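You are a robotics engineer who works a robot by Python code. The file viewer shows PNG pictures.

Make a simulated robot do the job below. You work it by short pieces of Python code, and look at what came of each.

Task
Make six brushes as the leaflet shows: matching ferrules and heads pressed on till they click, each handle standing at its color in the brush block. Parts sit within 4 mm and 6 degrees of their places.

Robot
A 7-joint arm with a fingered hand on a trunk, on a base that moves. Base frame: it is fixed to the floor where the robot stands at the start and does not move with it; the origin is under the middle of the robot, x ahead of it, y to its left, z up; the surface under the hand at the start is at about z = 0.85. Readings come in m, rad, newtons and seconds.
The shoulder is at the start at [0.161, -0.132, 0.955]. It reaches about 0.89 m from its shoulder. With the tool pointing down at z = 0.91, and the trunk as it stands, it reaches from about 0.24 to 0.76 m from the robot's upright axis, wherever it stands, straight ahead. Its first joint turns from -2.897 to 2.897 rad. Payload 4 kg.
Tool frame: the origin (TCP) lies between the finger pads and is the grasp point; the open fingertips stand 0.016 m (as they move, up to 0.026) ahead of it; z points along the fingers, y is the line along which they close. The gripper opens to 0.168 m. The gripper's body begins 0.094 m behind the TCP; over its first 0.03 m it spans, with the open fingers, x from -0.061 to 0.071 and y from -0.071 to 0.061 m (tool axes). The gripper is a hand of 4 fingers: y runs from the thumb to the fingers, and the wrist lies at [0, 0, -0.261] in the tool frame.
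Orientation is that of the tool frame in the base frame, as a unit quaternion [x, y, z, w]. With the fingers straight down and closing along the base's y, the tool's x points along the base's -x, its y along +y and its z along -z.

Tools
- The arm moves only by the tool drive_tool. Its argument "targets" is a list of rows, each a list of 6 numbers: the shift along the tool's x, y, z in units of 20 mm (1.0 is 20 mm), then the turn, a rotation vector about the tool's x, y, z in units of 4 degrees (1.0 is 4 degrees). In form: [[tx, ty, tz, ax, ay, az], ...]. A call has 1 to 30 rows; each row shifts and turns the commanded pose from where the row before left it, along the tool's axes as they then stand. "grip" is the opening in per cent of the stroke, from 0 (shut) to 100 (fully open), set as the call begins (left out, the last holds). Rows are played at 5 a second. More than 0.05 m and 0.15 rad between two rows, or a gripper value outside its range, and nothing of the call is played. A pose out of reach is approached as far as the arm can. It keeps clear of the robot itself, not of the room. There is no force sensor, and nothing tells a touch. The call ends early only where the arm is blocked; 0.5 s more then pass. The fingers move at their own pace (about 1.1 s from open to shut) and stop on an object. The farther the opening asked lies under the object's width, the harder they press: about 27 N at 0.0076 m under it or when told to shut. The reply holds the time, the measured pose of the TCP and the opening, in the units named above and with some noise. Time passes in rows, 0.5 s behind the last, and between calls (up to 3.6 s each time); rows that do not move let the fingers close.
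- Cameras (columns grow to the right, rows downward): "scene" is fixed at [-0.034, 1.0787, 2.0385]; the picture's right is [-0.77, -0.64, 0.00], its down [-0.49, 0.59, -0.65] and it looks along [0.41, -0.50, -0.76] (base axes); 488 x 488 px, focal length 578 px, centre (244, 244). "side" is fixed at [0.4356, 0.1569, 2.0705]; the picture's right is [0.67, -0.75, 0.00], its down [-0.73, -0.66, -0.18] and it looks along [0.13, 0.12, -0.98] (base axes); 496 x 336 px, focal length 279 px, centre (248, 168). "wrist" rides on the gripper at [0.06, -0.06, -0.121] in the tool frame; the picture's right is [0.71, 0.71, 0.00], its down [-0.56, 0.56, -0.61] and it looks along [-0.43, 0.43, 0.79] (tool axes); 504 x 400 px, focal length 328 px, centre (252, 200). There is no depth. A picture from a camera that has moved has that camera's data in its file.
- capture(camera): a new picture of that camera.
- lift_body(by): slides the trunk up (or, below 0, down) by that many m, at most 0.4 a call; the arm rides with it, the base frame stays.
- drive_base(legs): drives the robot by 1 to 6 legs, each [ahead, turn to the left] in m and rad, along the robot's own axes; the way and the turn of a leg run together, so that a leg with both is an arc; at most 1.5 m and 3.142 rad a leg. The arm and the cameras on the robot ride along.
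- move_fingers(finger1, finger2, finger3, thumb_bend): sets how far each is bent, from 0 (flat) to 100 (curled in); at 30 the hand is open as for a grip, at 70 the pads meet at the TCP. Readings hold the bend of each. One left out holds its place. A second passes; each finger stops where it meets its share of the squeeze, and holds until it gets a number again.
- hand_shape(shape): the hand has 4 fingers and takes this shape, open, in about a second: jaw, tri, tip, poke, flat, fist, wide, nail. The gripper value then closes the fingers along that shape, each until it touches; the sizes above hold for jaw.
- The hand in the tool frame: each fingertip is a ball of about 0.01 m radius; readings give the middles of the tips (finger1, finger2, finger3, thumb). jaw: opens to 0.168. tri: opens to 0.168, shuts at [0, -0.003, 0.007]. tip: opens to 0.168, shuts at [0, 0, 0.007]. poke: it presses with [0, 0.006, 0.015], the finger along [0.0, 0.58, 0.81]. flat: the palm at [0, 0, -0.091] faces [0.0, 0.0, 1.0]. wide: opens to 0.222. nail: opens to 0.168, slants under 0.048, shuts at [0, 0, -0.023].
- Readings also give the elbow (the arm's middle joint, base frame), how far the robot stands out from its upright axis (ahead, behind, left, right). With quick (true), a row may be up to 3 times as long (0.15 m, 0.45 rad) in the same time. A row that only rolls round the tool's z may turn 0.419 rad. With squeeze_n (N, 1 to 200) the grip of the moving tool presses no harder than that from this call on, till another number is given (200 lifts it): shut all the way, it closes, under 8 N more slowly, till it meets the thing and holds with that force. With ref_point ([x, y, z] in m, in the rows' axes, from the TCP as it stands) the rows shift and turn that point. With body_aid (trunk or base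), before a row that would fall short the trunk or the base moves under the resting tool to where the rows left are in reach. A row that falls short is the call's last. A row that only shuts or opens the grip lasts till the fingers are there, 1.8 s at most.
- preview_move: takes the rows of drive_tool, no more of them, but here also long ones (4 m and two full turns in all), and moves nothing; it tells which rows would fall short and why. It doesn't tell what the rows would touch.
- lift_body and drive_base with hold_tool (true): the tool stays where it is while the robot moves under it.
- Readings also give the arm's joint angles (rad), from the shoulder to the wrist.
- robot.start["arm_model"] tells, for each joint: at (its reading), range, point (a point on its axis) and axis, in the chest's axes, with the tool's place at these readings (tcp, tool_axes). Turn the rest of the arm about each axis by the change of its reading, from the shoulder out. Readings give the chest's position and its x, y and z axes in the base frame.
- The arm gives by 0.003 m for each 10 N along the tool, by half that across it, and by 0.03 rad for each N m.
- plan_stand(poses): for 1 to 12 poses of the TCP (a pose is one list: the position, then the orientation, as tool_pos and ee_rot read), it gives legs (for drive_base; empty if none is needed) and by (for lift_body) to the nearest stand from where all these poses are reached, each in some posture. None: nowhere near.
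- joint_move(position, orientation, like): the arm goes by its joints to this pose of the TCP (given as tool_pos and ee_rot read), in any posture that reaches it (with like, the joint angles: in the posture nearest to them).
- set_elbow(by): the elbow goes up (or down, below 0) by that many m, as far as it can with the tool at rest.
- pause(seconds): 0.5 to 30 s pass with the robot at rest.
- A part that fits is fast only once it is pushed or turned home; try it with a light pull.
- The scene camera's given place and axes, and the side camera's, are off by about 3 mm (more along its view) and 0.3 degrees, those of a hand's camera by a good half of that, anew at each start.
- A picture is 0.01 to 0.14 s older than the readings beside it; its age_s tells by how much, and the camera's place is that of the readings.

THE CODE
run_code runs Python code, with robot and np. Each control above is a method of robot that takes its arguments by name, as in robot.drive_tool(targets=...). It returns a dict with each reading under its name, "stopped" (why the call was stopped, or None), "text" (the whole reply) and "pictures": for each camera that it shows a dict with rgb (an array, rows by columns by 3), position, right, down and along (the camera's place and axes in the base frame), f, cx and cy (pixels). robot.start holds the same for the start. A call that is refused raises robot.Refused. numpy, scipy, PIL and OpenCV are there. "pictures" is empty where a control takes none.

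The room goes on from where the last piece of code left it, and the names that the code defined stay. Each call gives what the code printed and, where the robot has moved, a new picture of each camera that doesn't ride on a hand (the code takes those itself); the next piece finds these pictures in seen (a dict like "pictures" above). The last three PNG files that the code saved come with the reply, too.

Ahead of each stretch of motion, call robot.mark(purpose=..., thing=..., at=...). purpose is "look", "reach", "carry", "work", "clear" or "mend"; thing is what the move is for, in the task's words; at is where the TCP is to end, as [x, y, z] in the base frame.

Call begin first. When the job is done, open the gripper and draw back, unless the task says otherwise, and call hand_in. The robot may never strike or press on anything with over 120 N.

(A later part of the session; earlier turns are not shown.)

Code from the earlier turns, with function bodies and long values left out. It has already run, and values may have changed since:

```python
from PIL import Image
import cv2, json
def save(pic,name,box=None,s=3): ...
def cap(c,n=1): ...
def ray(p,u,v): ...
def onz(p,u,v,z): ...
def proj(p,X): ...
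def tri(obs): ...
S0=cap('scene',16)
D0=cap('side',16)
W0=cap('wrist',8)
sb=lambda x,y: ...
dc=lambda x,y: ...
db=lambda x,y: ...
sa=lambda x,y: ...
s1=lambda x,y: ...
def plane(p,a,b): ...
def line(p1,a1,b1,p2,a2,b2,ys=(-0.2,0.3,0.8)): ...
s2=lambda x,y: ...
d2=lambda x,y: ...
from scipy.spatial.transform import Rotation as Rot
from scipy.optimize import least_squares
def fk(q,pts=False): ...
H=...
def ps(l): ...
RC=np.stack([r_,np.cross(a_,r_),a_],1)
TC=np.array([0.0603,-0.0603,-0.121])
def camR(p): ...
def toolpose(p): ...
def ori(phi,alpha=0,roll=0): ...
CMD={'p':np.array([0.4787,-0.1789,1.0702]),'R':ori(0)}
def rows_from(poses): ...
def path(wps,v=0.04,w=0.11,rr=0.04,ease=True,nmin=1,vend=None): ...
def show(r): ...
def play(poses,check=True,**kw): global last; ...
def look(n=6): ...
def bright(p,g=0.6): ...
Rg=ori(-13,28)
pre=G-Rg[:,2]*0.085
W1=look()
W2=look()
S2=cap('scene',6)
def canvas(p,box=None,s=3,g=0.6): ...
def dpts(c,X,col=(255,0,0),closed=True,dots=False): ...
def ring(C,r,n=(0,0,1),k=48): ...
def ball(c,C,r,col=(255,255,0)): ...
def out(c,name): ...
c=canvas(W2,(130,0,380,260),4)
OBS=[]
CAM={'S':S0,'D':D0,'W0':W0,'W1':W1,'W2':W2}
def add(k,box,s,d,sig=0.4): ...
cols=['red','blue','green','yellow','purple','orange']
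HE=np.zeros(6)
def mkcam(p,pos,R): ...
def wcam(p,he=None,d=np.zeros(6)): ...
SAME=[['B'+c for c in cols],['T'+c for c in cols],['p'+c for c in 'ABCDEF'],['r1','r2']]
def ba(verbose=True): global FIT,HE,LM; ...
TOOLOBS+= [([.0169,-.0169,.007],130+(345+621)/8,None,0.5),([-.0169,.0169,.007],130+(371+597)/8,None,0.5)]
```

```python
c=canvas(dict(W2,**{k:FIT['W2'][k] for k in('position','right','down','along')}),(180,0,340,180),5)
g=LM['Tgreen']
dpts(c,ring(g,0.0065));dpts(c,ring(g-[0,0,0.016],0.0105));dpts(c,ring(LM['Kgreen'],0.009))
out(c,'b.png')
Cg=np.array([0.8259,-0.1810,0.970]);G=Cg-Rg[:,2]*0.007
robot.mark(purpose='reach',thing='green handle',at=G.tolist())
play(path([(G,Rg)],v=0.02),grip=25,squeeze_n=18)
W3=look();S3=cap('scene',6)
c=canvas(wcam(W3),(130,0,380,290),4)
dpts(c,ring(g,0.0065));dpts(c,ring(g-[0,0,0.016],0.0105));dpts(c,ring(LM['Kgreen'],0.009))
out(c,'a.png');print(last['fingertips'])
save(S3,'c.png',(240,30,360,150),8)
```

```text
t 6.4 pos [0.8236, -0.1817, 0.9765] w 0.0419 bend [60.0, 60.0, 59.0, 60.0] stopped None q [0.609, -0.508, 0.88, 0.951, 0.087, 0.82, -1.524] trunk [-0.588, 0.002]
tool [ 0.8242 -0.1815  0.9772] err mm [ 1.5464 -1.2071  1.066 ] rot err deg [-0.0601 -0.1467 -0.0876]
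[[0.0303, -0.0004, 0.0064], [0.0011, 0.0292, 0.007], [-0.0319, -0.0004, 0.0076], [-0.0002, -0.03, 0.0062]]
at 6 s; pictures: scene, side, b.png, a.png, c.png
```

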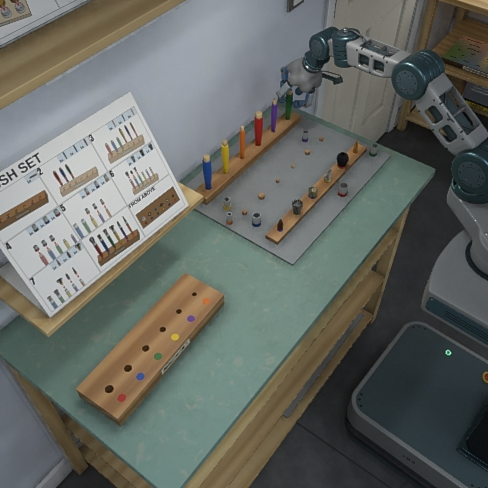

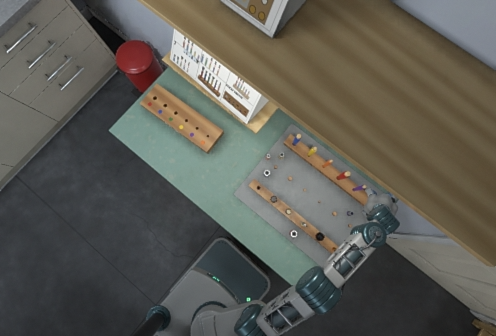

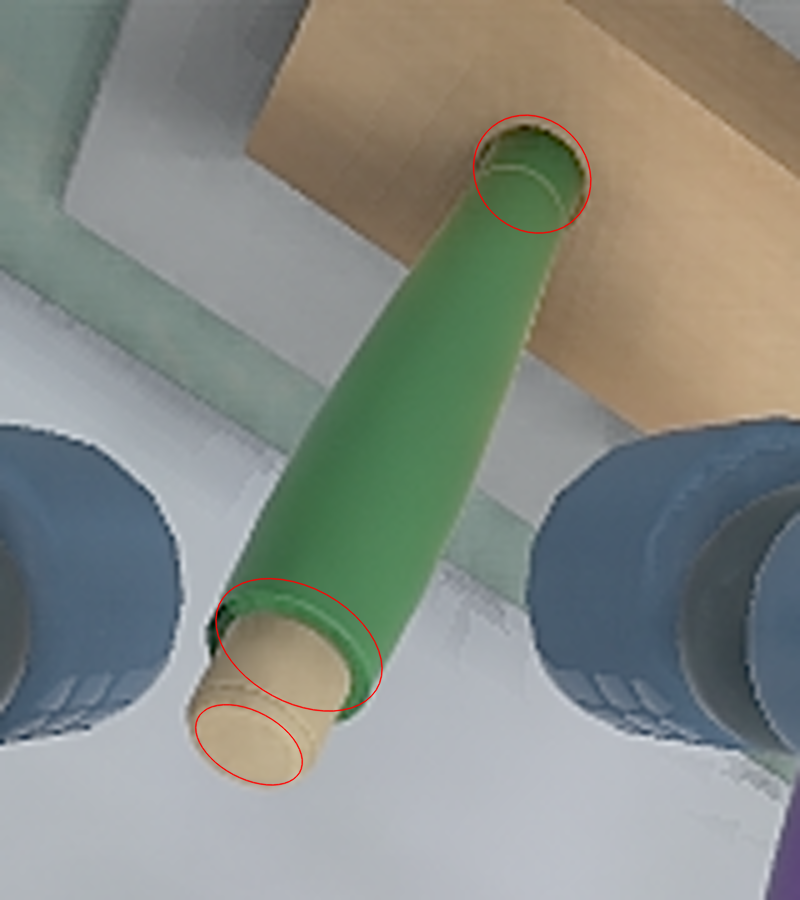

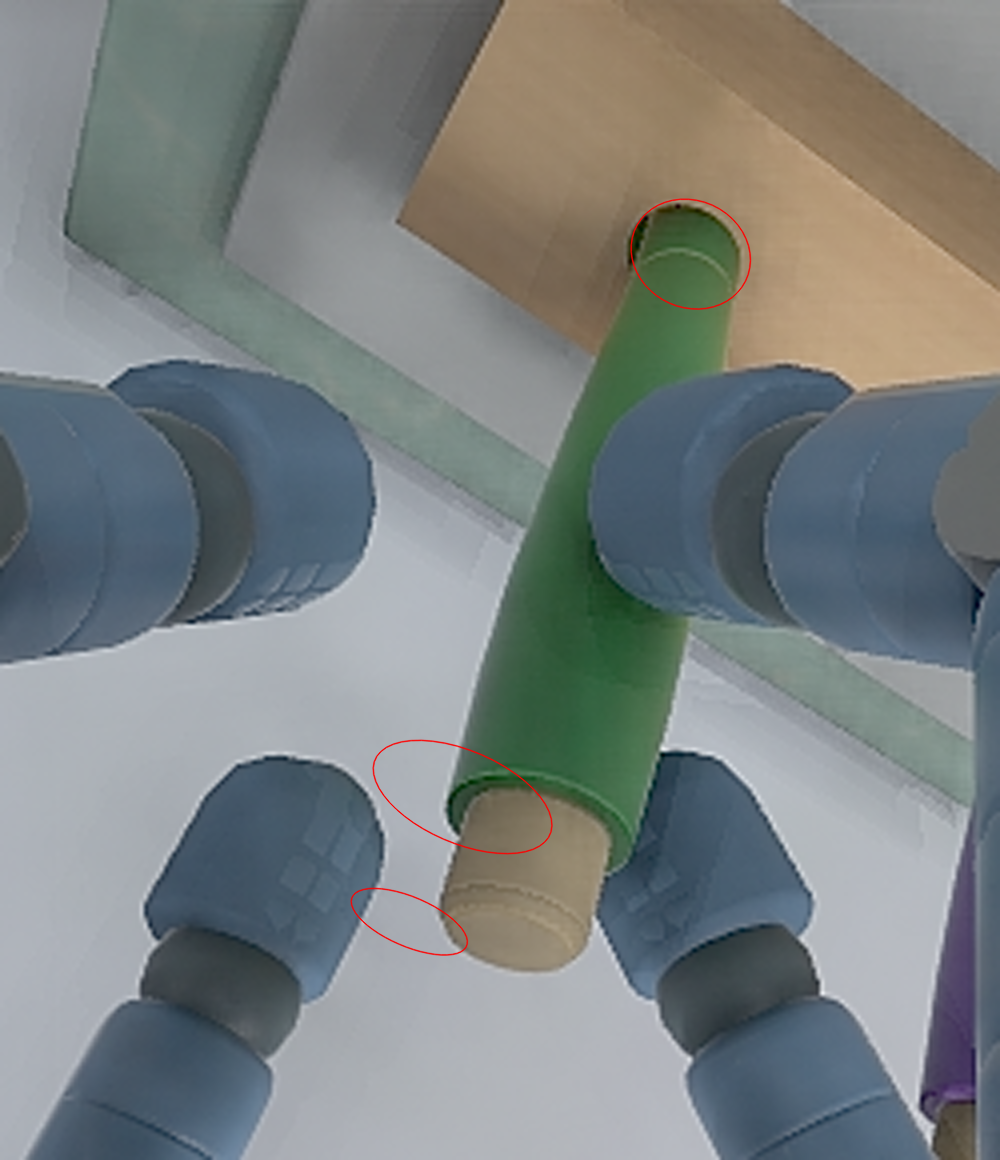

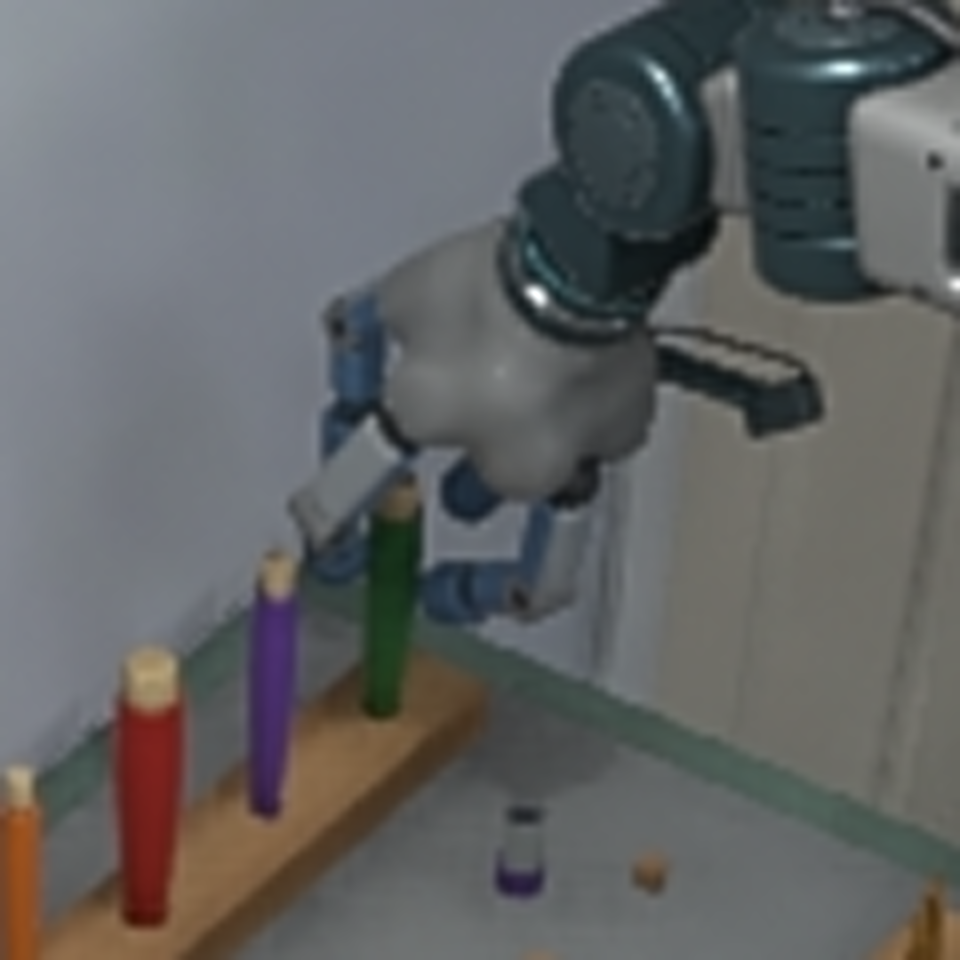

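```python
from scipy.ndimage import map_coordinates, gaussian_filter
def samp(p,uv):
    im=p['rgbf'];uv=np.asarray(uv)
    return np.stack([map_coordinates(im[...,k],[uv[...,1]-.5,uv[...,0]-.5],order=1,mode='nearest') for k in range(3)],-1)
def feat(c): # colour feature, little moved by shading
    c=np.maximum(c,1)+6;l=np.log(c);m=l.mean(-1,keepdims=True);return np.concatenate([(l-m)*1.0,m*0.6],-1)
def edge(p,uv,n,w):
    """strongest colour step along n within +-w px: offset, strength"""
    ts=np.arange(-w-1,w+1.01,0.25);tg=np.stack([-n[:,1],n[:,0]],1)
    q=uv[:,None,:]+ts[None,:,None]*n[:,None,:]
    c=sum(samp(p,q+k*tg[:,None,:]) for k in(-.7,0,.7))/3
    d=c[:,8:]-c[:,:-8];m=(c[:,8:]+c[:,:-8]).mean(-1)/2
    dm=d.mean(-1,keepdims=True)
    g=np.sqrt((((d-dm)*1.6)**2).sum(-1)+(dm[...,0])**2)/np.sqrt(m.mean(1,keepdims=True)+10);tt=ts[4:-4]
    i=g.argmax(1);gm=g.max(1)
    wt=np.clip(g-0.6*gm[:,None],0,None)*(np.abs(tt[None]-tt[i][:,None])<1.6)
    return (wt*tt).sum(1)/(wt.sum(1)+1e-9),gm
def silpts(p,P,n,s,r,side):
    X=P+np.outer(s,n);v=p['position']-X;vp=v-np.outer(v@n,n);d=np.linalg.norm(vp,axis=1);vp/=d[:,None]
    e=np.cross(n,vp)*side;k=np.clip(r/d,0,.9)
    return X+r[:,None]*(e*np.sqrt(1-k*k)[:,None]+vp*k[:,None]),e
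def n2d(p,X,tg,outw):
    a=proj(p,X);t=proj(p,X+tg*1e-4)-a;nn=np.stack([-t[:,1],t[:,0]],1);nn/=np.linalg.norm(nn,axis=1)[:,None]
    o=proj(p,X+outw*1e-4)-a;return a,nn*np.sign((nn*o).sum(1))[:,None]
def fitted(k):
    return dict(CAM[k],**{a:FIT[k][a] for a in('position','right','down','along')})
# profile of the green handle from the upright view W2 (s from the top, downward negative)
p=fitted('W2');s=-np.arange(0.02,0.112,0.004);up=np.array([0,0,1.]);rr=[]
for side in(1,-1):
    r0=np.interp(-s,[0.016,0.05,0.11],[0.0103,0.011,0.0075])
    X,e=silpts(p,LM['Tgreen'],up,s,r0,side);a,nn=n2d(p,X,up,e);o,g=edge(p,a,nn,4)
    sc=((proj(p,X+e*1e-3)-a)*nn).sum(1);rr.append(r0*1e3+o/sc)
print(np.c_[s*1e3,rr[0],rr[1],(rr[0]+rr[1])/2].round(2))
w=wcam(W3);sh=onz(w,130+543/4,828/4,0.9838);tp=onz(w,130+513/4,940/4,0.9995);ho=onz(w,130+685/4,252/4,0.8845)
print(sh,tp,ho)
for X in(sh,tp,ho):print(W3['R'].T@(X-W3['t']))
```

```text
[[ -20.     10.85   10.21   10.53]
 [ -24.     11.01   10.41   10.71]
 [ -28.     11.24   10.58   10.91]
 [ -32.     11.43   10.78   11.1 ]
 [ -36.     11.4    10.75   11.07]
 [ -40.     11.43   10.43   10.93]
 [ -44.     11.18   10.48   10.83]
 [ -48.     11.19   10.48   10.84]
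 [ -52.     11.04   10.39   10.71]
 [ -56.     10.95   10.3    10.62]
 [ -60.     10.86   10.08   10.47]
 [ -64.     10.63    9.86   10.24]
 [ -68.     10.44    9.64   10.04]
 [ -72.     10.21    9.44    9.82]
 [ -76.      9.99    9.16    9.58]
 [ -80.      9.7     8.73    9.21]
 [ -84.      9.16    8.48    8.82]
 [ -88.      8.88    8.62    8.75]
 [ -92.      8.51    8.03    8.27]
 [ -96.      8.14    7.59    7.86]
 [-100.      7.84    7.35    7.59]
 [-104.      7.52    7.1     7.31]
 [-108.      7.32    6.99    7.16]]
[ 0.8223 -0.1719  0.9838] [ 0.818  -0.1722  0.9995] [ 0.8258 -0.1823  0.8845]
[ 0.0005  0.0088 -0.0077]
[-0.0033  0.0076 -0.0235]
[ 0.0423 -0.0004  0.0826]
at 6 s; pictures: none, as the robot has not moved
```

```python
def fixed(p,k='S'):
    return dict(p,**{a:FIT[k][a] for a in('position','right','down','along')})
PS=np.array([0.016,0.02,0.034,0.048,0.06,0.072,0.084,0.096,0.108,0.15]);PR=np.array([10.3,10.53,11.1,10.87,10.47,9.82,8.9,7.87,7.15,7.0])*1e-3
def hprof(k=1.0): return lambda s:np.interp(-np.asarray(s),PS,PR)*k
def fitrev(views,prof,P0,n0,pts=(),prior=(0.01,0.2),iters=3,extra=None,dr=True):
    """views: dict(p, sil=[(s array, side)], rings=[(s,r,angles deg; 0 = toward camera)], w, sig)"""
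    n0=np.array(n0,float)/np.linalg.norm(n0);b1=np.cross(n0,[0,1,0]);b1/=np.linalg.norm(b1);b2=np.cross(n0,b1)
    def pose(x):
        n=n0+x[3]*b1+x[4]*b2;return np.array(P0)+x[:3],n/np.linalg.norm(n)
    def model(v,x,j):
        P,n=pose(x);A=[];N=[];p=v['p']
        for s,side in v.get('sil',[]):
            s=np.asarray(s,float);X,e=silpts(p,P,n,s,prof(s)+x[5+j],side);a,nn=n2d(p,X,n,e);A.append(a);N.append(nn)
        for s,r,ang in v.get('rings',[]):
            C=P+n*s;u=p['position']-C;u-=n*(u@n);u/=np.linalg.norm(u);w=np.cross(n,u);t=np.radians(np.asarray(ang,float))[:,None]
            e=np.cos(t)*u+np.sin(t)*w;a,nn=n2d(p,C+(r+x[5+j])*e,np.cross(n,e),e);A.append(a);N.append(nn)
        return np.vstack(A),np.vstack(N)
    x=np.zeros(5+len(views))
    for it in range(iters):
        E=[]
        for j,v in enumerate(views):
            a,nn=model(v,x,j);o,g=edge(v['p'],a,nn,max(v.get('w',4)/(1+it),1.25));E.append((a+o[:,None]*nn,nn,np.clip(g/np.median(g),0,1)))
        def res(x):
            r=[x[:3]/np.array(prior[0]),x[3:5]/prior[1],x[5:]/(0.0004 if dr is True else dr)];P,n=pose(x)
            for j,(v,(e,nn,g)) in enumerate(zip(views,E)):
                r.append(((model(v,x,j)[0]-e)*nn).sum(1)*g/v.get('sig',0.4))
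            for p,s,u,v_,sg in pts: r.append((proj(p,P+n*s)-[u,v_])/sg)
            if extra: r.append(np.atleast_1d(extra(P,n)))
            return np.concatenate(r)
        so=least_squares(res,x,x_scale=np.r_[[1e-3]*3,[1e-2]*2,[1e-3]*len(views)],loss='cauchy',f_scale=1.5);x=so.x
    P,n=pose(x);cov=np.linalg.pinv(so.jac.T@so.jac)
    rms=[float(np.median(np.abs(((model(v,x,j)[0]-E[j][0])*E[j][1]).sum(1)))) for j,v in enumerate(views)]
    print('fit P',P,'n',n,'lean deg %.1f'%np.degrees(np.arccos(n[2])),'sd mm',np.round(np.sqrt(np.diag(cov))[:3]*1e3,2),'sd deg',np.round(np.degrees(np.sqrt(np.diag(cov))[3:5]),2),'dr',np.round(x[5:]*1e3,2),'med px',np.round(rms,2))
    fitrev.E=E;fitrev.M=[model(v,x,j)[0] for j,v in enumerate(views)]
    return P,n
def fitcanvas(views,j,s=None,m=14,g=0.6):
    M=fitrev.M[j];lo=np.floor(M.min(0)-m);hi=np.ceil(M.max(0)+m)
    if s is None:s=max(2,min(12,int(800/(hi-lo).max())))
    c=canvas(views[j]['p'],(*lo,*hi),s,g)
    for A,col in((fitrev.E[j][0],(0,255,255)),(M,(255,0,0))):
        for a in A: cv2.circle(c['im'],tuple(int(x) for x in((a-lo)*s-.5)*16),18,col,-1,cv2.LINE_AA,4)
    return c
sr=lambda a,b,d=0.003:-np.arange(a,b,d)
V=[dict(p=wcam(W3),sil=[(sr(.019,.105),1),(sr(.019,.105),-1)],rings=[(-0.016,0.0103,np.arange(-70,71,14))],w=5),
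   dict(p=fixed(S3),sil=[(sr(.024,.108),1),(sr(.024,.108),-1)],w=2,sig=0.4)]
K=LM['Kgreen'];T0=np.array([0.8195,-0.1735,0.9995])
Pg,ng=fitrev(V,hprof(),T0,T0-K,extra=lambda P,n:(P[2]-0.9996)/0.0007)
out([fitcanvas(V,0),fitcanvas(V,1)],'a.png')
C=Pg-ng*0.03;print('in tool',W3['R'].T@(C-W3['t']),W3['R'].T@ng)
```

```text
fit P [ 0.8188 -0.172   1.0021] n [-0.0566  0.0801  0.9952] lean deg 5.6 sd mm [0.51 0.2  0.33] sd deg [0.42 0.19] dr [ 0.14 -0.42] med px [0.33 0.1 ]
in tool [0.007  0.006  0.0019] [-0.405   0.0648 -0.912 ]
at 6 s; pictures: a.png
```

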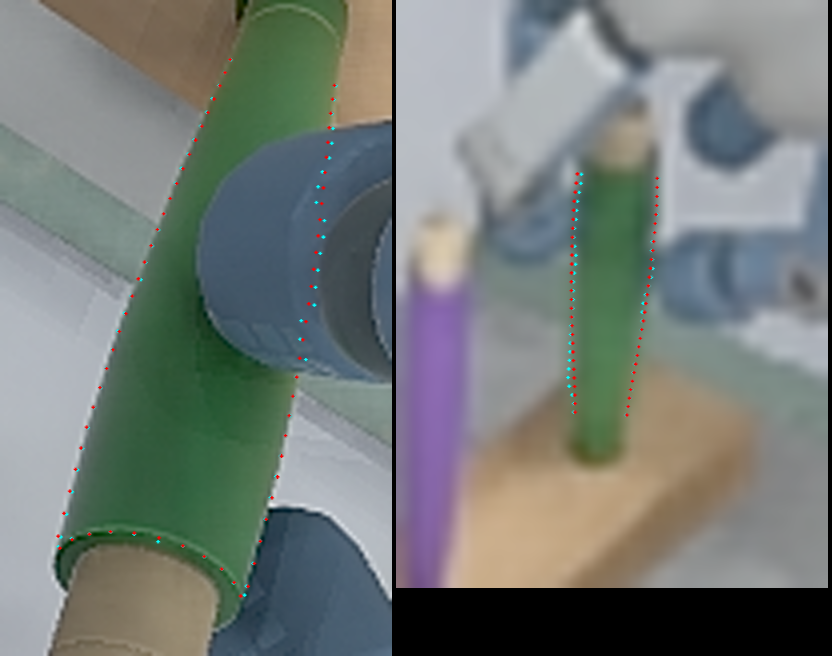

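```python
G2=CMD['p']+Rg@np.array([0.0075,0.005,-0.002])
robot.mark(purpose='reach',thing='green handle',at=G2.tolist())
play(path([(G2,Rg)],v=0.02))
last=robot.move_fingers(finger2=78,thumb_bend=78);show(last);print(last['fingertips'])
W4=look();S4=cap('scene',6)
V=[dict(p=wcam(W4),sil=[(sr(.019,.105),1),(sr(.019,.105),-1)],rings=[(-0.016,0.0103,np.arange(-70,71,14))],w=5),
   dict(p=fixed(S4),sil=[(sr(.024,.108),1),(sr(.024,.108),-1)],w=2,sig=0.4)]
Pg,ng=fitrev(V,hprof(),Pg,ng,extra=lambda P,n:(P[2]-1.0)/0.0007)
out([fitcanvas(V,0),fitcanvas(V,1)],'a.png')
C=Pg-ng*0.03;print('in tool',W4['R'].T@(C-W4['t']),W4['R'].T@ng)
out(canvas(W4,None,2),'b.png')
```

```text
t 7.3 pos [0.8178, -0.1748, 0.9747] w 0.0423 bend [60.0, 60.0, 60.0, 60.0] stopped None q [0.628, -0.545, 0.848, 1.009, 0.096, 0.792, -1.511] trunk [-0.588, 0.002]
t 8.6 pos [0.8178, -0.175, 0.975] w 0.0171 bend [60.0, 64.0, 60.0, 69.0] stopped None q [0.627, -0.543, 0.848, 1.009, 0.096, 0.794, -1.511] trunk [-0.588, 0.002]
[[0.0303, -0.0004, 0.0064], [0.0002, 0.0218, 0.0055], [-0.0312, 0.0002, 0.0075], [-0.0004, -0.0116, 0.008]]
tool [ 0.8175 -0.1754  0.9771] err mm [ 1.0802 -1.7258  2.6282] rot err deg [ 0.0119 -0.3192 -0.0138]
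fit P [ 0.8176 -0.171   1.0048] n [-0.0704  0.0905  0.9934] lean deg 6.6 sd mm [0.7  0.26 0.42] sd deg [0.53 0.24] dr [ 0.15 -0.67] med px [0.54 0.19]
in tool [-0.0006  0.0022  0.0026] [-0.3927  0.0738 -0.9167]
at 9 s; pictures: scene, side, a.png, b.png
```

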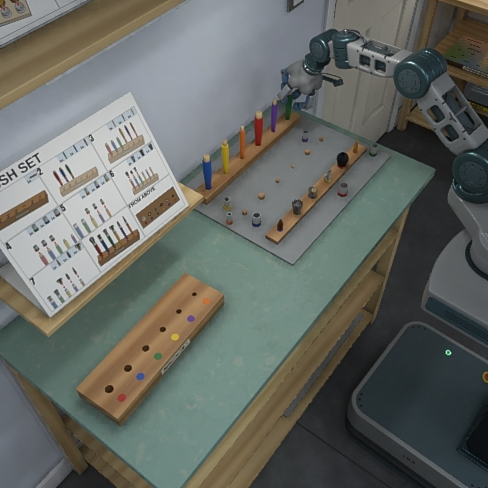

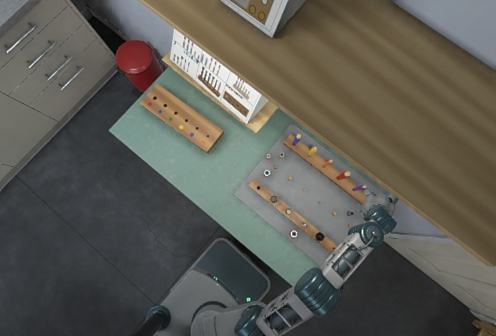

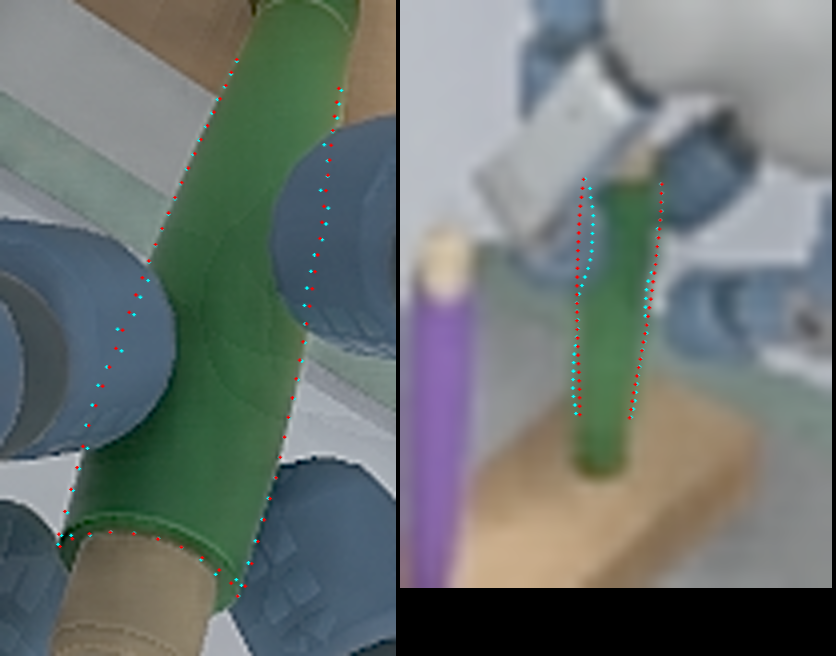

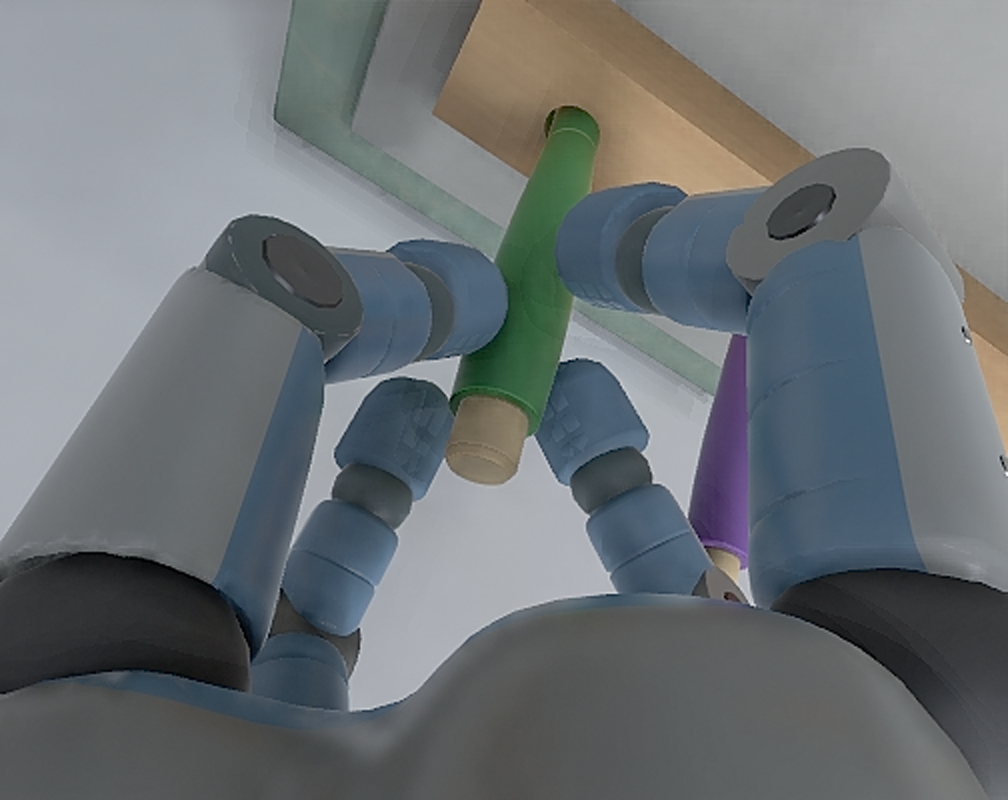

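```python
L1=CMD['p']+ng*0.045
robot.mark(purpose='carry',thing='green handle',at=L1.tolist())
play(path([(L1,Rg)],v=0.02))
print(last['fingertips'])
W5=look();S5=cap('scene',6)
out(canvas(W5,None,2),'b.png');save(S5,'c.png',(240,20,360,140),8)
```

```text
t 9.9 pos [0.8132, -0.1689, 1.0189] w 0.017 bend [60.0, 64.0, 60.0, 68.0] stopped None q [0.628, -0.557, 0.796, 0.948, 0.119, 0.908, -1.527] trunk [-0.588, 0.002]
[[0.0303, -0.0001, 0.0068], [-0.0004, 0.0235, 0.0062], [-0.0312, 0.0002, 0.0075], [0.0, -0.0117, 0.0062]]
tool [ 0.8141 -0.1708  1.0213] err mm [ 0.8524 -1.2224  2.1245] rot err deg [ 0.0217 -0.3163 -0.0314]
at 10 s; pictures: scene, side, b.png, c.png
```

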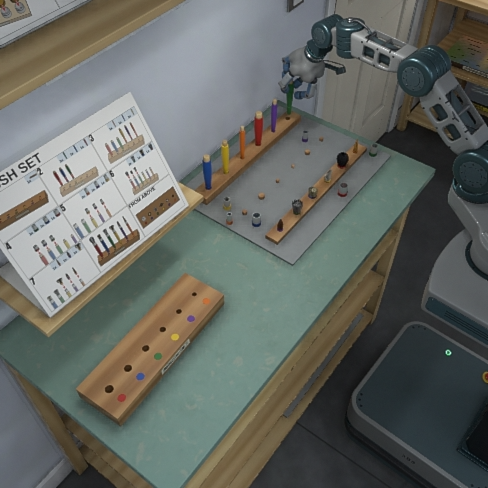

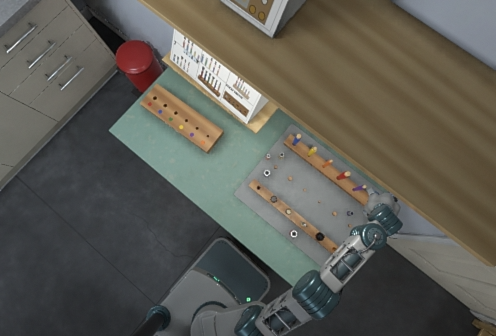

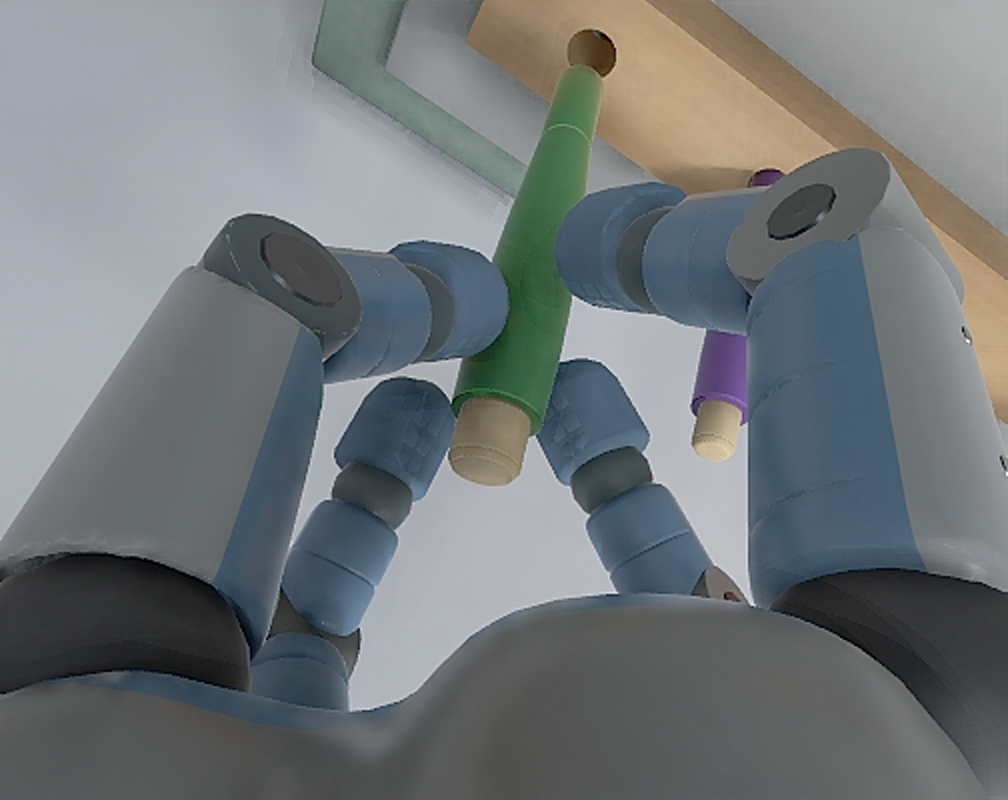

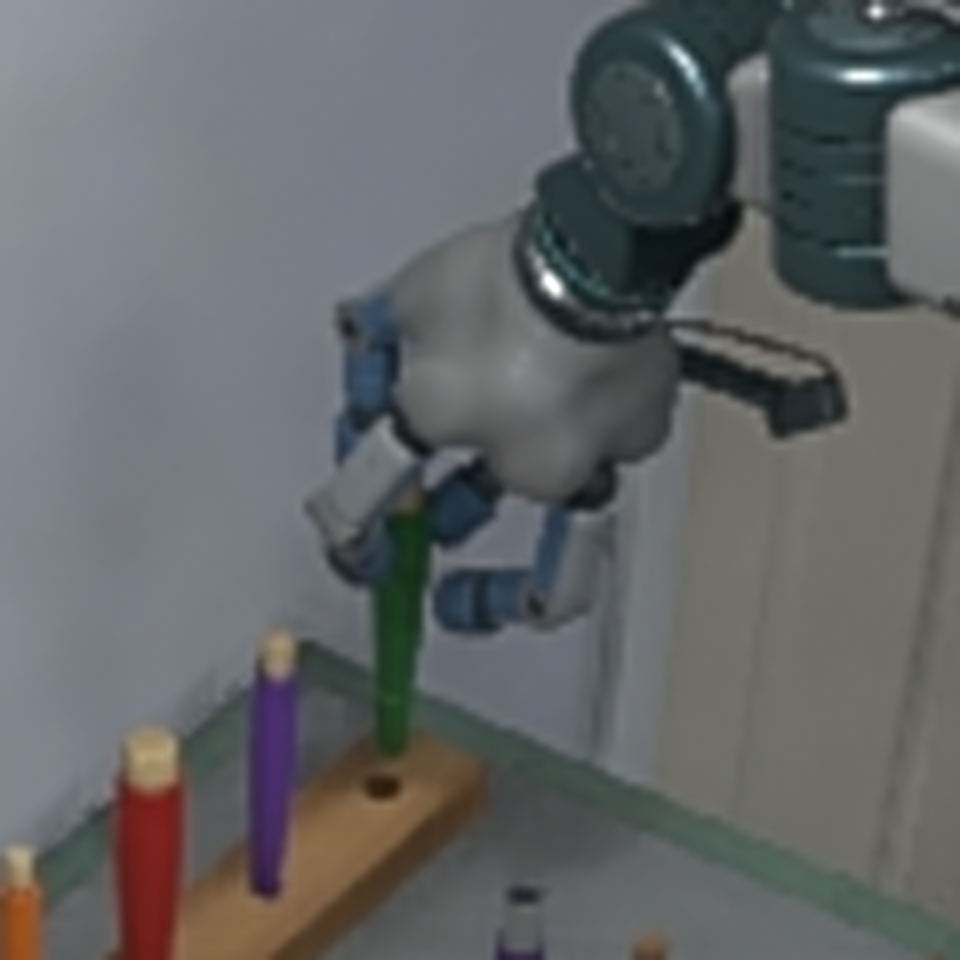

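```python
def vert(nt,phi,roll=0,up=(0,0,1)):
    nt=np.array(nt,float)/np.linalg.norm(nt);R0=ori(phi,np.degrees(np.arctan2(-nt[0],-nt[2])),0) if roll==0 else ori(phi,0,roll)
    a=R0@nt;up=np.array(up,float);ax=np.cross(a,up);s=np.linalg.norm(ax)
    return (Rot.from_rotvec(ax/max(s,1e-9)*np.arctan2(s,a@up)).as_matrix())@R0
nt=np.array([-0.39,0.07,-0.917])
hold=np.array([0.56,0.36,1.07]);Rh=vert(nt,22)
robot.mark(purpose='carry',thing='green handle',at=hold.tolist())
play(path([([0.73,-0.14,1.06],vert(nt,-10)),(hold,Rh)],rr=0.06))
W6=look();S6=cap('scene',6);D6=cap('side',6)
last=robot.drive_base(legs=[[0,1.616],[0.328,0],[0,-1.571]],hold_tool=True);print(last['text'])
W7=look()
out([canvas(W6,None,2),canvas(W7,None,2)],'a.png')
```

```text
t 14.1 pos [0.5606, 0.3603, 1.0693] w 0.017 bend [60.0, 64.0, 60.0, 68.0] stopped None q [0.197, -1.19, 0.405, 1.363, 0.316, 0.979, -1.244] trunk [-0.588, 0.002]
tool [0.5601 0.359  1.0727] err mm [ 0.1036 -1.0367  2.6843] rot err deg [-0.0418 -0.0522 -0.0614]
clock: 47.0
tool_pos: [0.5618, 0.3551, 1.0714]
ee_rot: [-0.176, 0.963, 0.069, 0.19]
width: 0.017
shape: fingers
bend: [60.0, 64.0, 60.0, 68.0]
fingertips: [[0.0303, -0.0001, 0.0068], [-0.0004, 0.0235, 0.0062], [-0.0312, 0.0002, 0.0075], [0.0, -0.0117, 0.0062]]
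joint angles: [0.892, -1.117, 0.061, 1.82, -0.161, 0.859, -1.524]
elbow: [0.202, 0.2168, 1.3635]
trunk travel left (down, up): [-0.588, 0.002]
robot x, y, heading: [-0.0193, 0.3286, 0.045]
stands out: [0.638, 0.255, 0.267, 0.267]
chest position: [-0.0174, 0.3253, 1.1046]
chest axes: [[0.9991, 0.0418, -0.0001], [-0.0418, 0.9991, 0.0], [0.0001, 0.0, 1.0]]
tool [0.5623 0.3551 1.0728] err mm [ 2.3497 -4.8956  2.7528] rot err deg [-0.081  -0.0812 -0.4662]
at 47 s; pictures: scene, side
```

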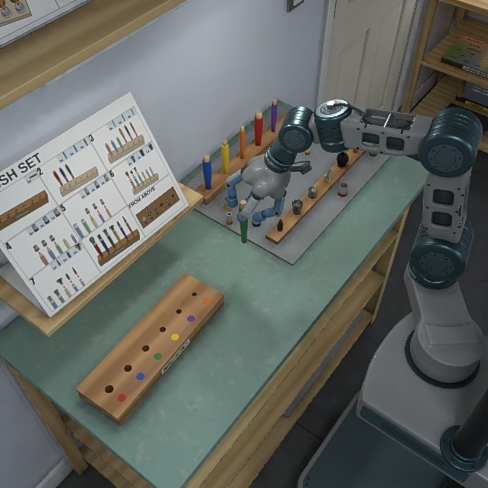

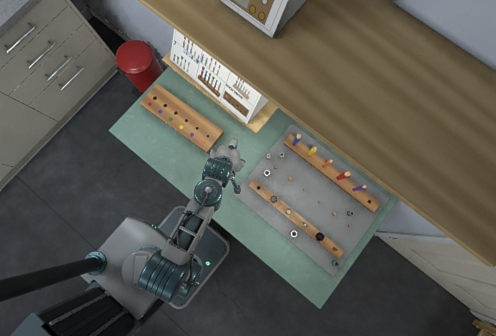

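```python
S7=cap('scene',6)
Sf=fixed(S0);Df=fixed(D0,'D')
print('leg foot',onz(Sf,244+388/3,150+520/3,0),onz(Sf,244,150+1014/3,0),onz(Sf,244,150+1014/3,0.05))
print('table',[onz(Sf,u,v,0.852) for u,v in [(436,171),(244,412)]],[onz(Df,u/2,v/2,0.852) for u,v in [(218,261),(641,617)]])
print('base front',onz(Df,140+355/4,210+120/4,0.24),onz(Df,140+510/4,210+262/4,0.24),onz(Sf,244+305/3,150+830/3,0.05),onz(Sf,244+305/3,150+830/3,0.12))
print(robot.preview_move(targets=[[0,0,0,0,0,0]])['text'])
save(S7,'b.png',(244,244,488,488),4)
out(canvas(W7,None,2),'c.png')
```

```text
leg foot [ 0.3896 -0.27    0.    ] [0.3835 0.58   0.    ] [0.3733 0.5921 0.05  ]
table [array([ 0.3507, -0.295 ,  0.852 ]), array([0.3104, 0.6648, 0.852 ])] [array([0.3094, 0.8904, 0.852 ]), array([ 0.3594, -0.3052,  0.852 ])]
base front [0.2507 0.1571 0.24  ] [ 0.2517 -0.1684  0.24  ] [0.2283 0.1993 0.05  ] [0.2191 0.2302 0.12  ]
every row is in reach
fingertips at the last pose, as now bent (base frame): [[0.537, 0.347, 1.053], [0.555, 0.377, 1.067], [0.59, 0.366, 1.077], [0.567, 0.345, 1.065]]
at 47 s; pictures: scene, side, b.png, c.png
```

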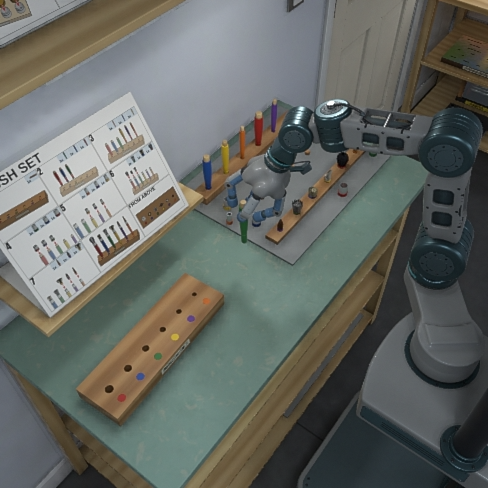

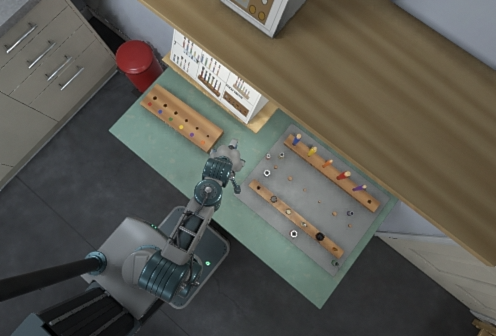

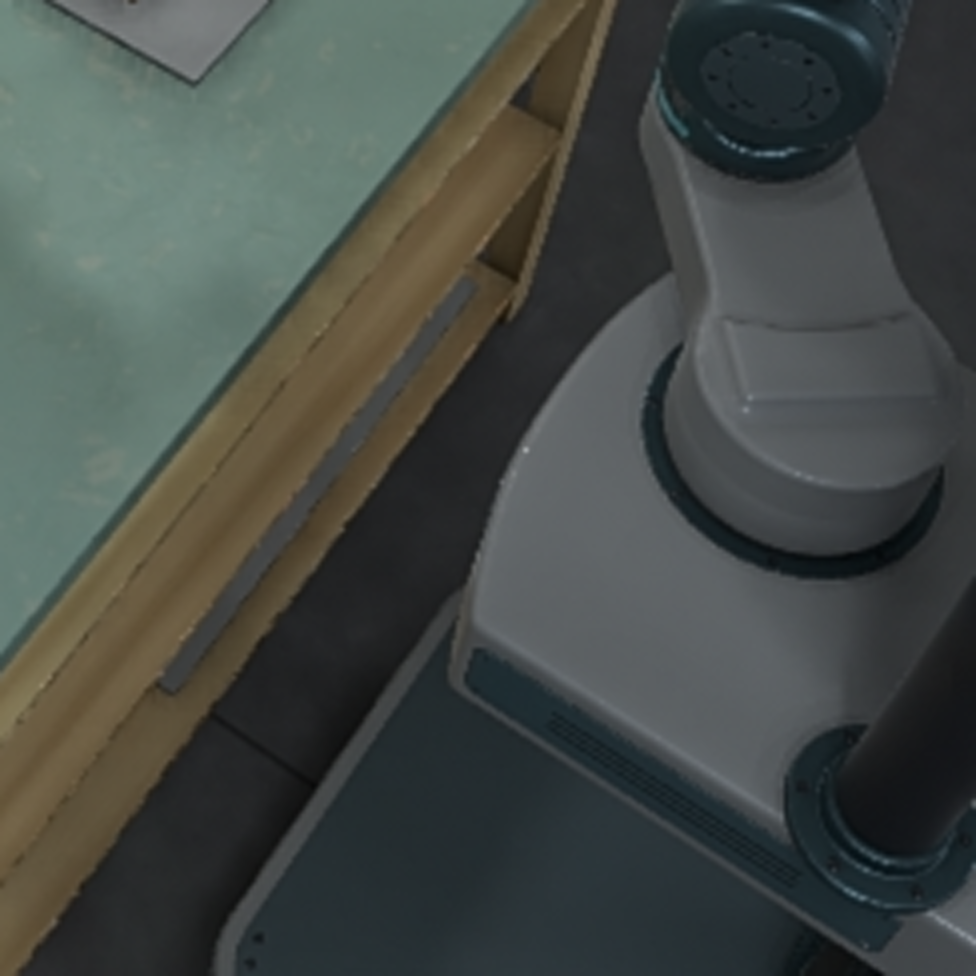

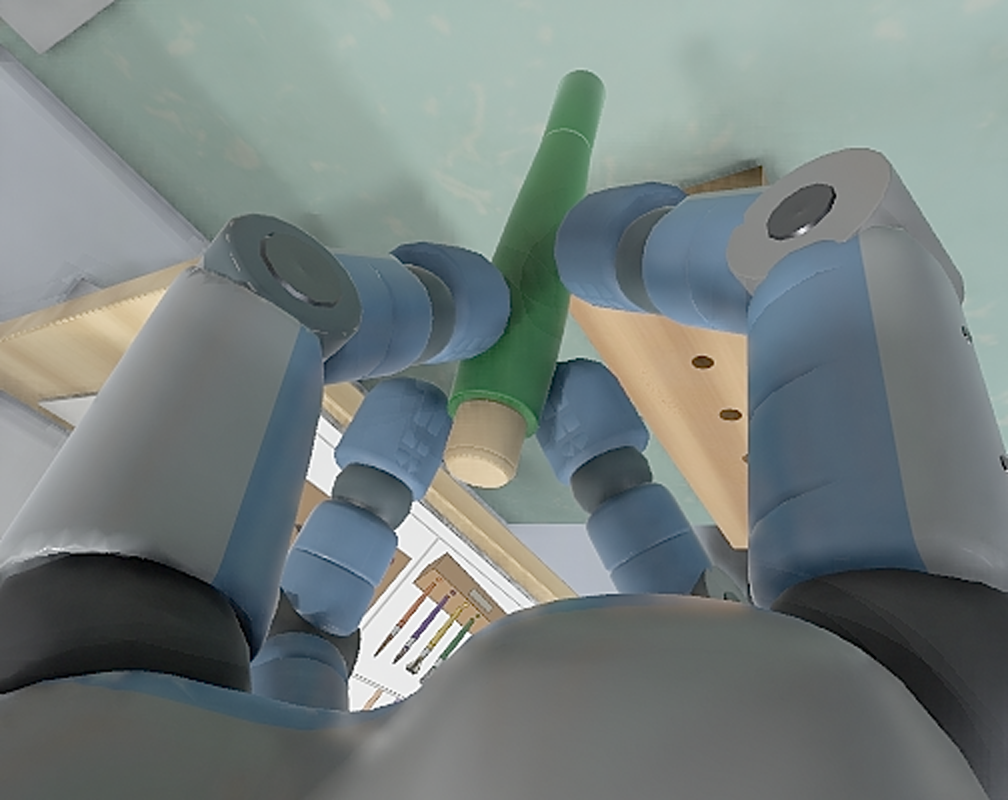

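```python
last=robot.drive_base(legs=[[0.105,0]],hold_tool=True);print(last['text'])
W8=look();S8=cap('scene',8);D8=cap('side',8)
def sync():
    """recover the commanded pose from the preview's fingertips"""
    Ft=np.array(last['fingertips']);A=[];Bm=[]
    for d in [(0,0,0),(12,0,0),(-12,0,0),(0,12,0),(0,-12,0),(0,0,12),(0,0,-12),(7,7,7),(-7,-7,-7),(7,-7,3),(-7,7,-3)]:
        f=np.array(robot.preview_move(targets=[list(d)+[0,0,0]])['fingertips at the last pose, as now bent (base frame)'])
        A.append(Ft+np.array(d)*0.02);Bm.append(f)
    A=np.vstack(A);Bm=np.vstack(Bm);R=Rot.align_vectors(Bm-Bm.mean(0),A-A.mean(0))[0].as_matrix();p=Bm.mean(0)-R@A.mean(0)
    print('sync',p,(p-CMD['p'])*1e3,np.degrees(Rot.from_matrix(R@CMD['R'].T).as_rotvec()),'res',np.abs(A@R.T+p-Bm).max());CMD['p'],CMD['R']=p,R
sync()
out(canvas(W8,None,2),'c.png');save(S8,'b.png',(200,130,310,260),8)
```

```text
clock: 49.8
tool_pos: [0.5591, 0.3556, 1.0712]
ee_rot: [-0.176, 0.963, 0.069, 0.19]
width: 0.017
shape: fingers
bend: [60.0, 64.0, 60.0, 68.0]
fingertips: [[0.0303, -0.0001, 0.0068], [-0.0004, 0.0235, 0.0062], [-0.0312, 0.0002, 0.0075], [0.0, -0.0117, 0.0062]]
joint angles: [0.969, -1.332, -0.274, 2.164, -0.077, 0.845, -1.459]
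elbow: [0.2142, 0.1855, 1.3657]
trunk travel left (down, up): [-0.588, 0.002]
robot x, y, heading: [0.0859, 0.3291, 0.044]
stands out: [0.533, 0.263, 0.267, 0.267]
chest position: [0.0868, 0.3296, 1.1037]
chest axes: [[0.9991, 0.0422, -0.0001], [-0.0422, 0.9991, 0.0], [0.0001, 0.0, 1.0]]
tool [0.5594 0.3541 1.0716] err mm [-0.6366 -5.9074  1.5649] rot err deg [-0.1406 -0.094  -0.4059]
sync [0.5592 0.3542 1.0713] [-0.8159 -5.776   1.2992] [-0.1378 -0.1216 -0.446 ] res 0.000997636741057406
at 50 s; pictures: scene, side, c.png, b.png
```

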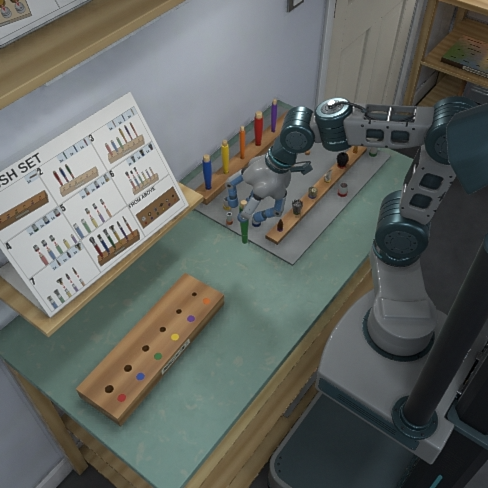

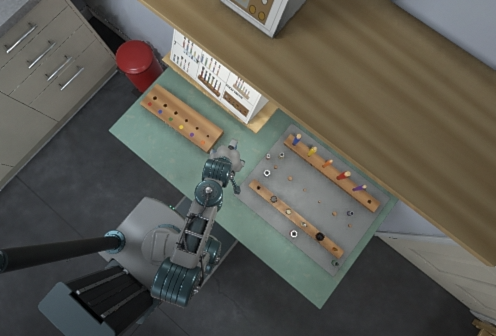

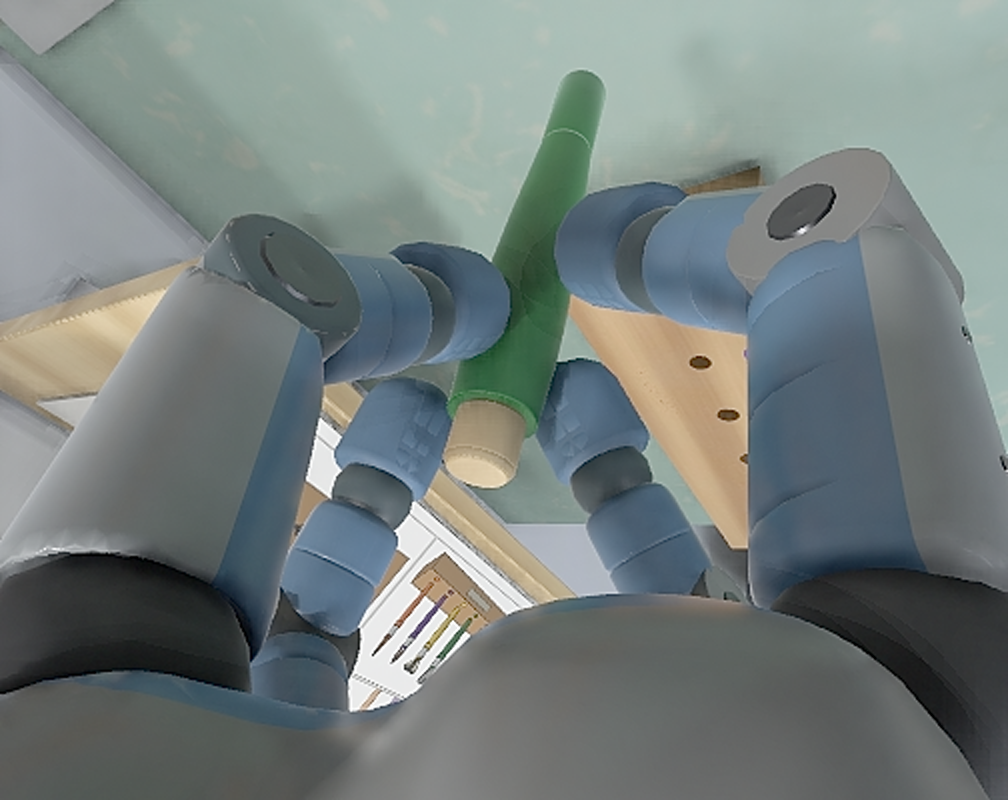

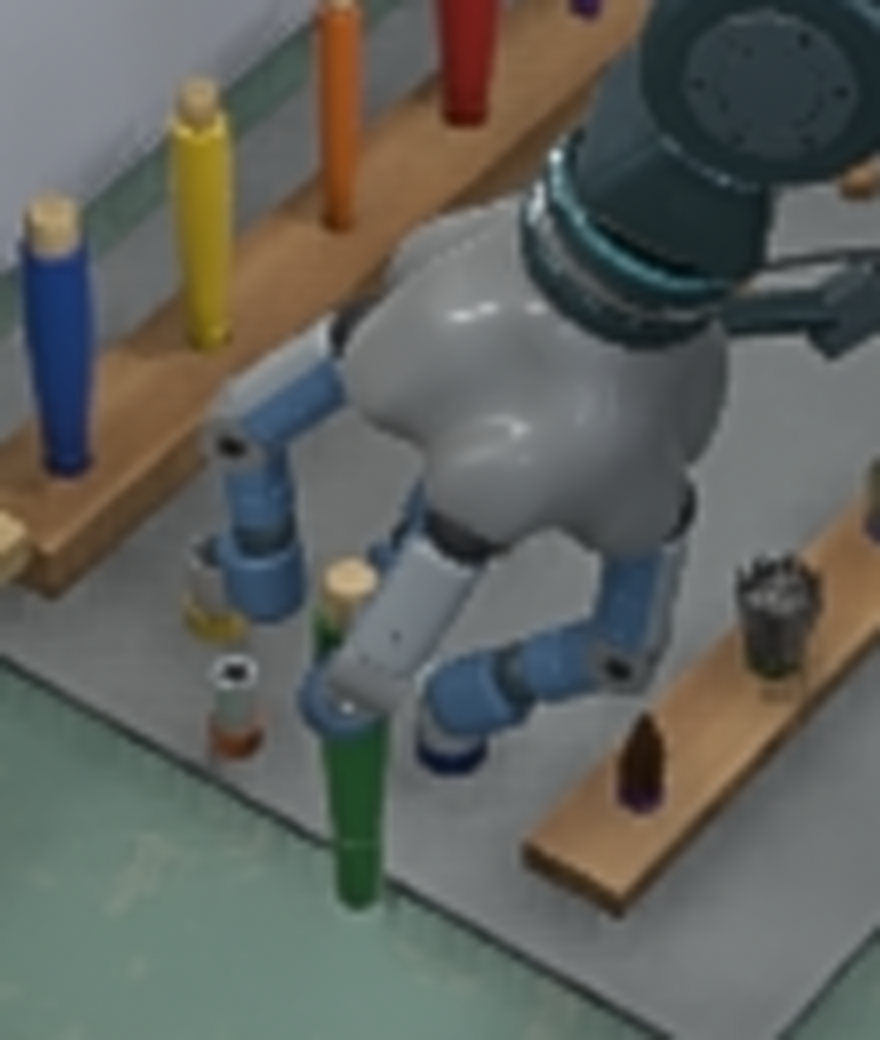

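```python
def blob(p,uv,rad,inner=None):
    """centroid of a spot that differs from its surround"""
    uv=np.array(uv,float)
    for it in range(4):
        g=np.arange(-rad,rad+.01,0.25);U,V_=np.meshgrid(g,g);rr=np.hypot(U,V_);c=samp(p,np.stack([U+uv[0],V_+uv[1]],-1))
        m=(rr>rad*.85)&(rr<=rad);A=np.c_[np.ones(m.sum()),U[m],V_[m]];co=np.linalg.lstsq(A,c[m],rcond=None)[0]
        bg=co[0]+U[...,None]*co[1]+V_[...,None]*co[2];d=np.linalg.norm(c-bg,axis=-1)*(rr<rad*.9)
        pk=np.percentile(d[rr<rad*.3],50);w=np.clip((d/pk-0.3)/0.4,0,1)
        uv=uv+[(w*U).sum()/w.sum(),(w*V_).sum()/w.sum()]
    return uv,np.sqrt(w.sum()/16/np.pi)
for nm,W in(('W6',W6),('W7',W7),('W8',W8)):
    w=wcam(W)
    for k in('orange','purple'):
        u0=proj(w,LM['B'+k]);u,r=blob(W,u0,9);print(nm,k,u0.round(1),u.round(2),round(r,2),onz(w,*u,0.8923))
print(tri([(wcam(W8),239,233),(fixed(S8),243.9,202.3)]),tri([(wcam(W8),291,46),(fixed(S8),244.8,241.6)]))
out([canvas(W8,(205,25,325,255),4),canvas(S8,(228,190,262,250),14)],'a.png')
out(canvas(W6,None,2),'b.png')
```

```text
W6 orange [332.5 147.1] [332.03 147.91] 7.9 [0.5845 0.5242 0.8923]
W6 purple [349.2 179.4] [348.85 179.2 ] 4.26 [0.5786 0.5825 0.8923]
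W7 orange [336.6 149.2] [335.46 150.25] 7.62 [0.5853 0.5245 0.8923]
W7 purple [353.2 181.1] [351.43 181.18] 4.2 [0.5803 0.5827 0.8923]
W8 orange [334.  151.2] [331.42 156.78] 6.74 [0.5888 0.5316 0.8923]
W8 purple [350.7 182.8] [350.25 181.38] 4.24 [0.5781 0.5799 0.8923]
(array([0.5622, 0.3586, 1.0934]), [[-1.0, 0.5], [0.1, 0.2]]) (array([0.5616, 0.3572, 0.9556]), [[0.5, -0.3], [-0.1, -0.1]])
at 50 s; pictures: a.png, b.png
```

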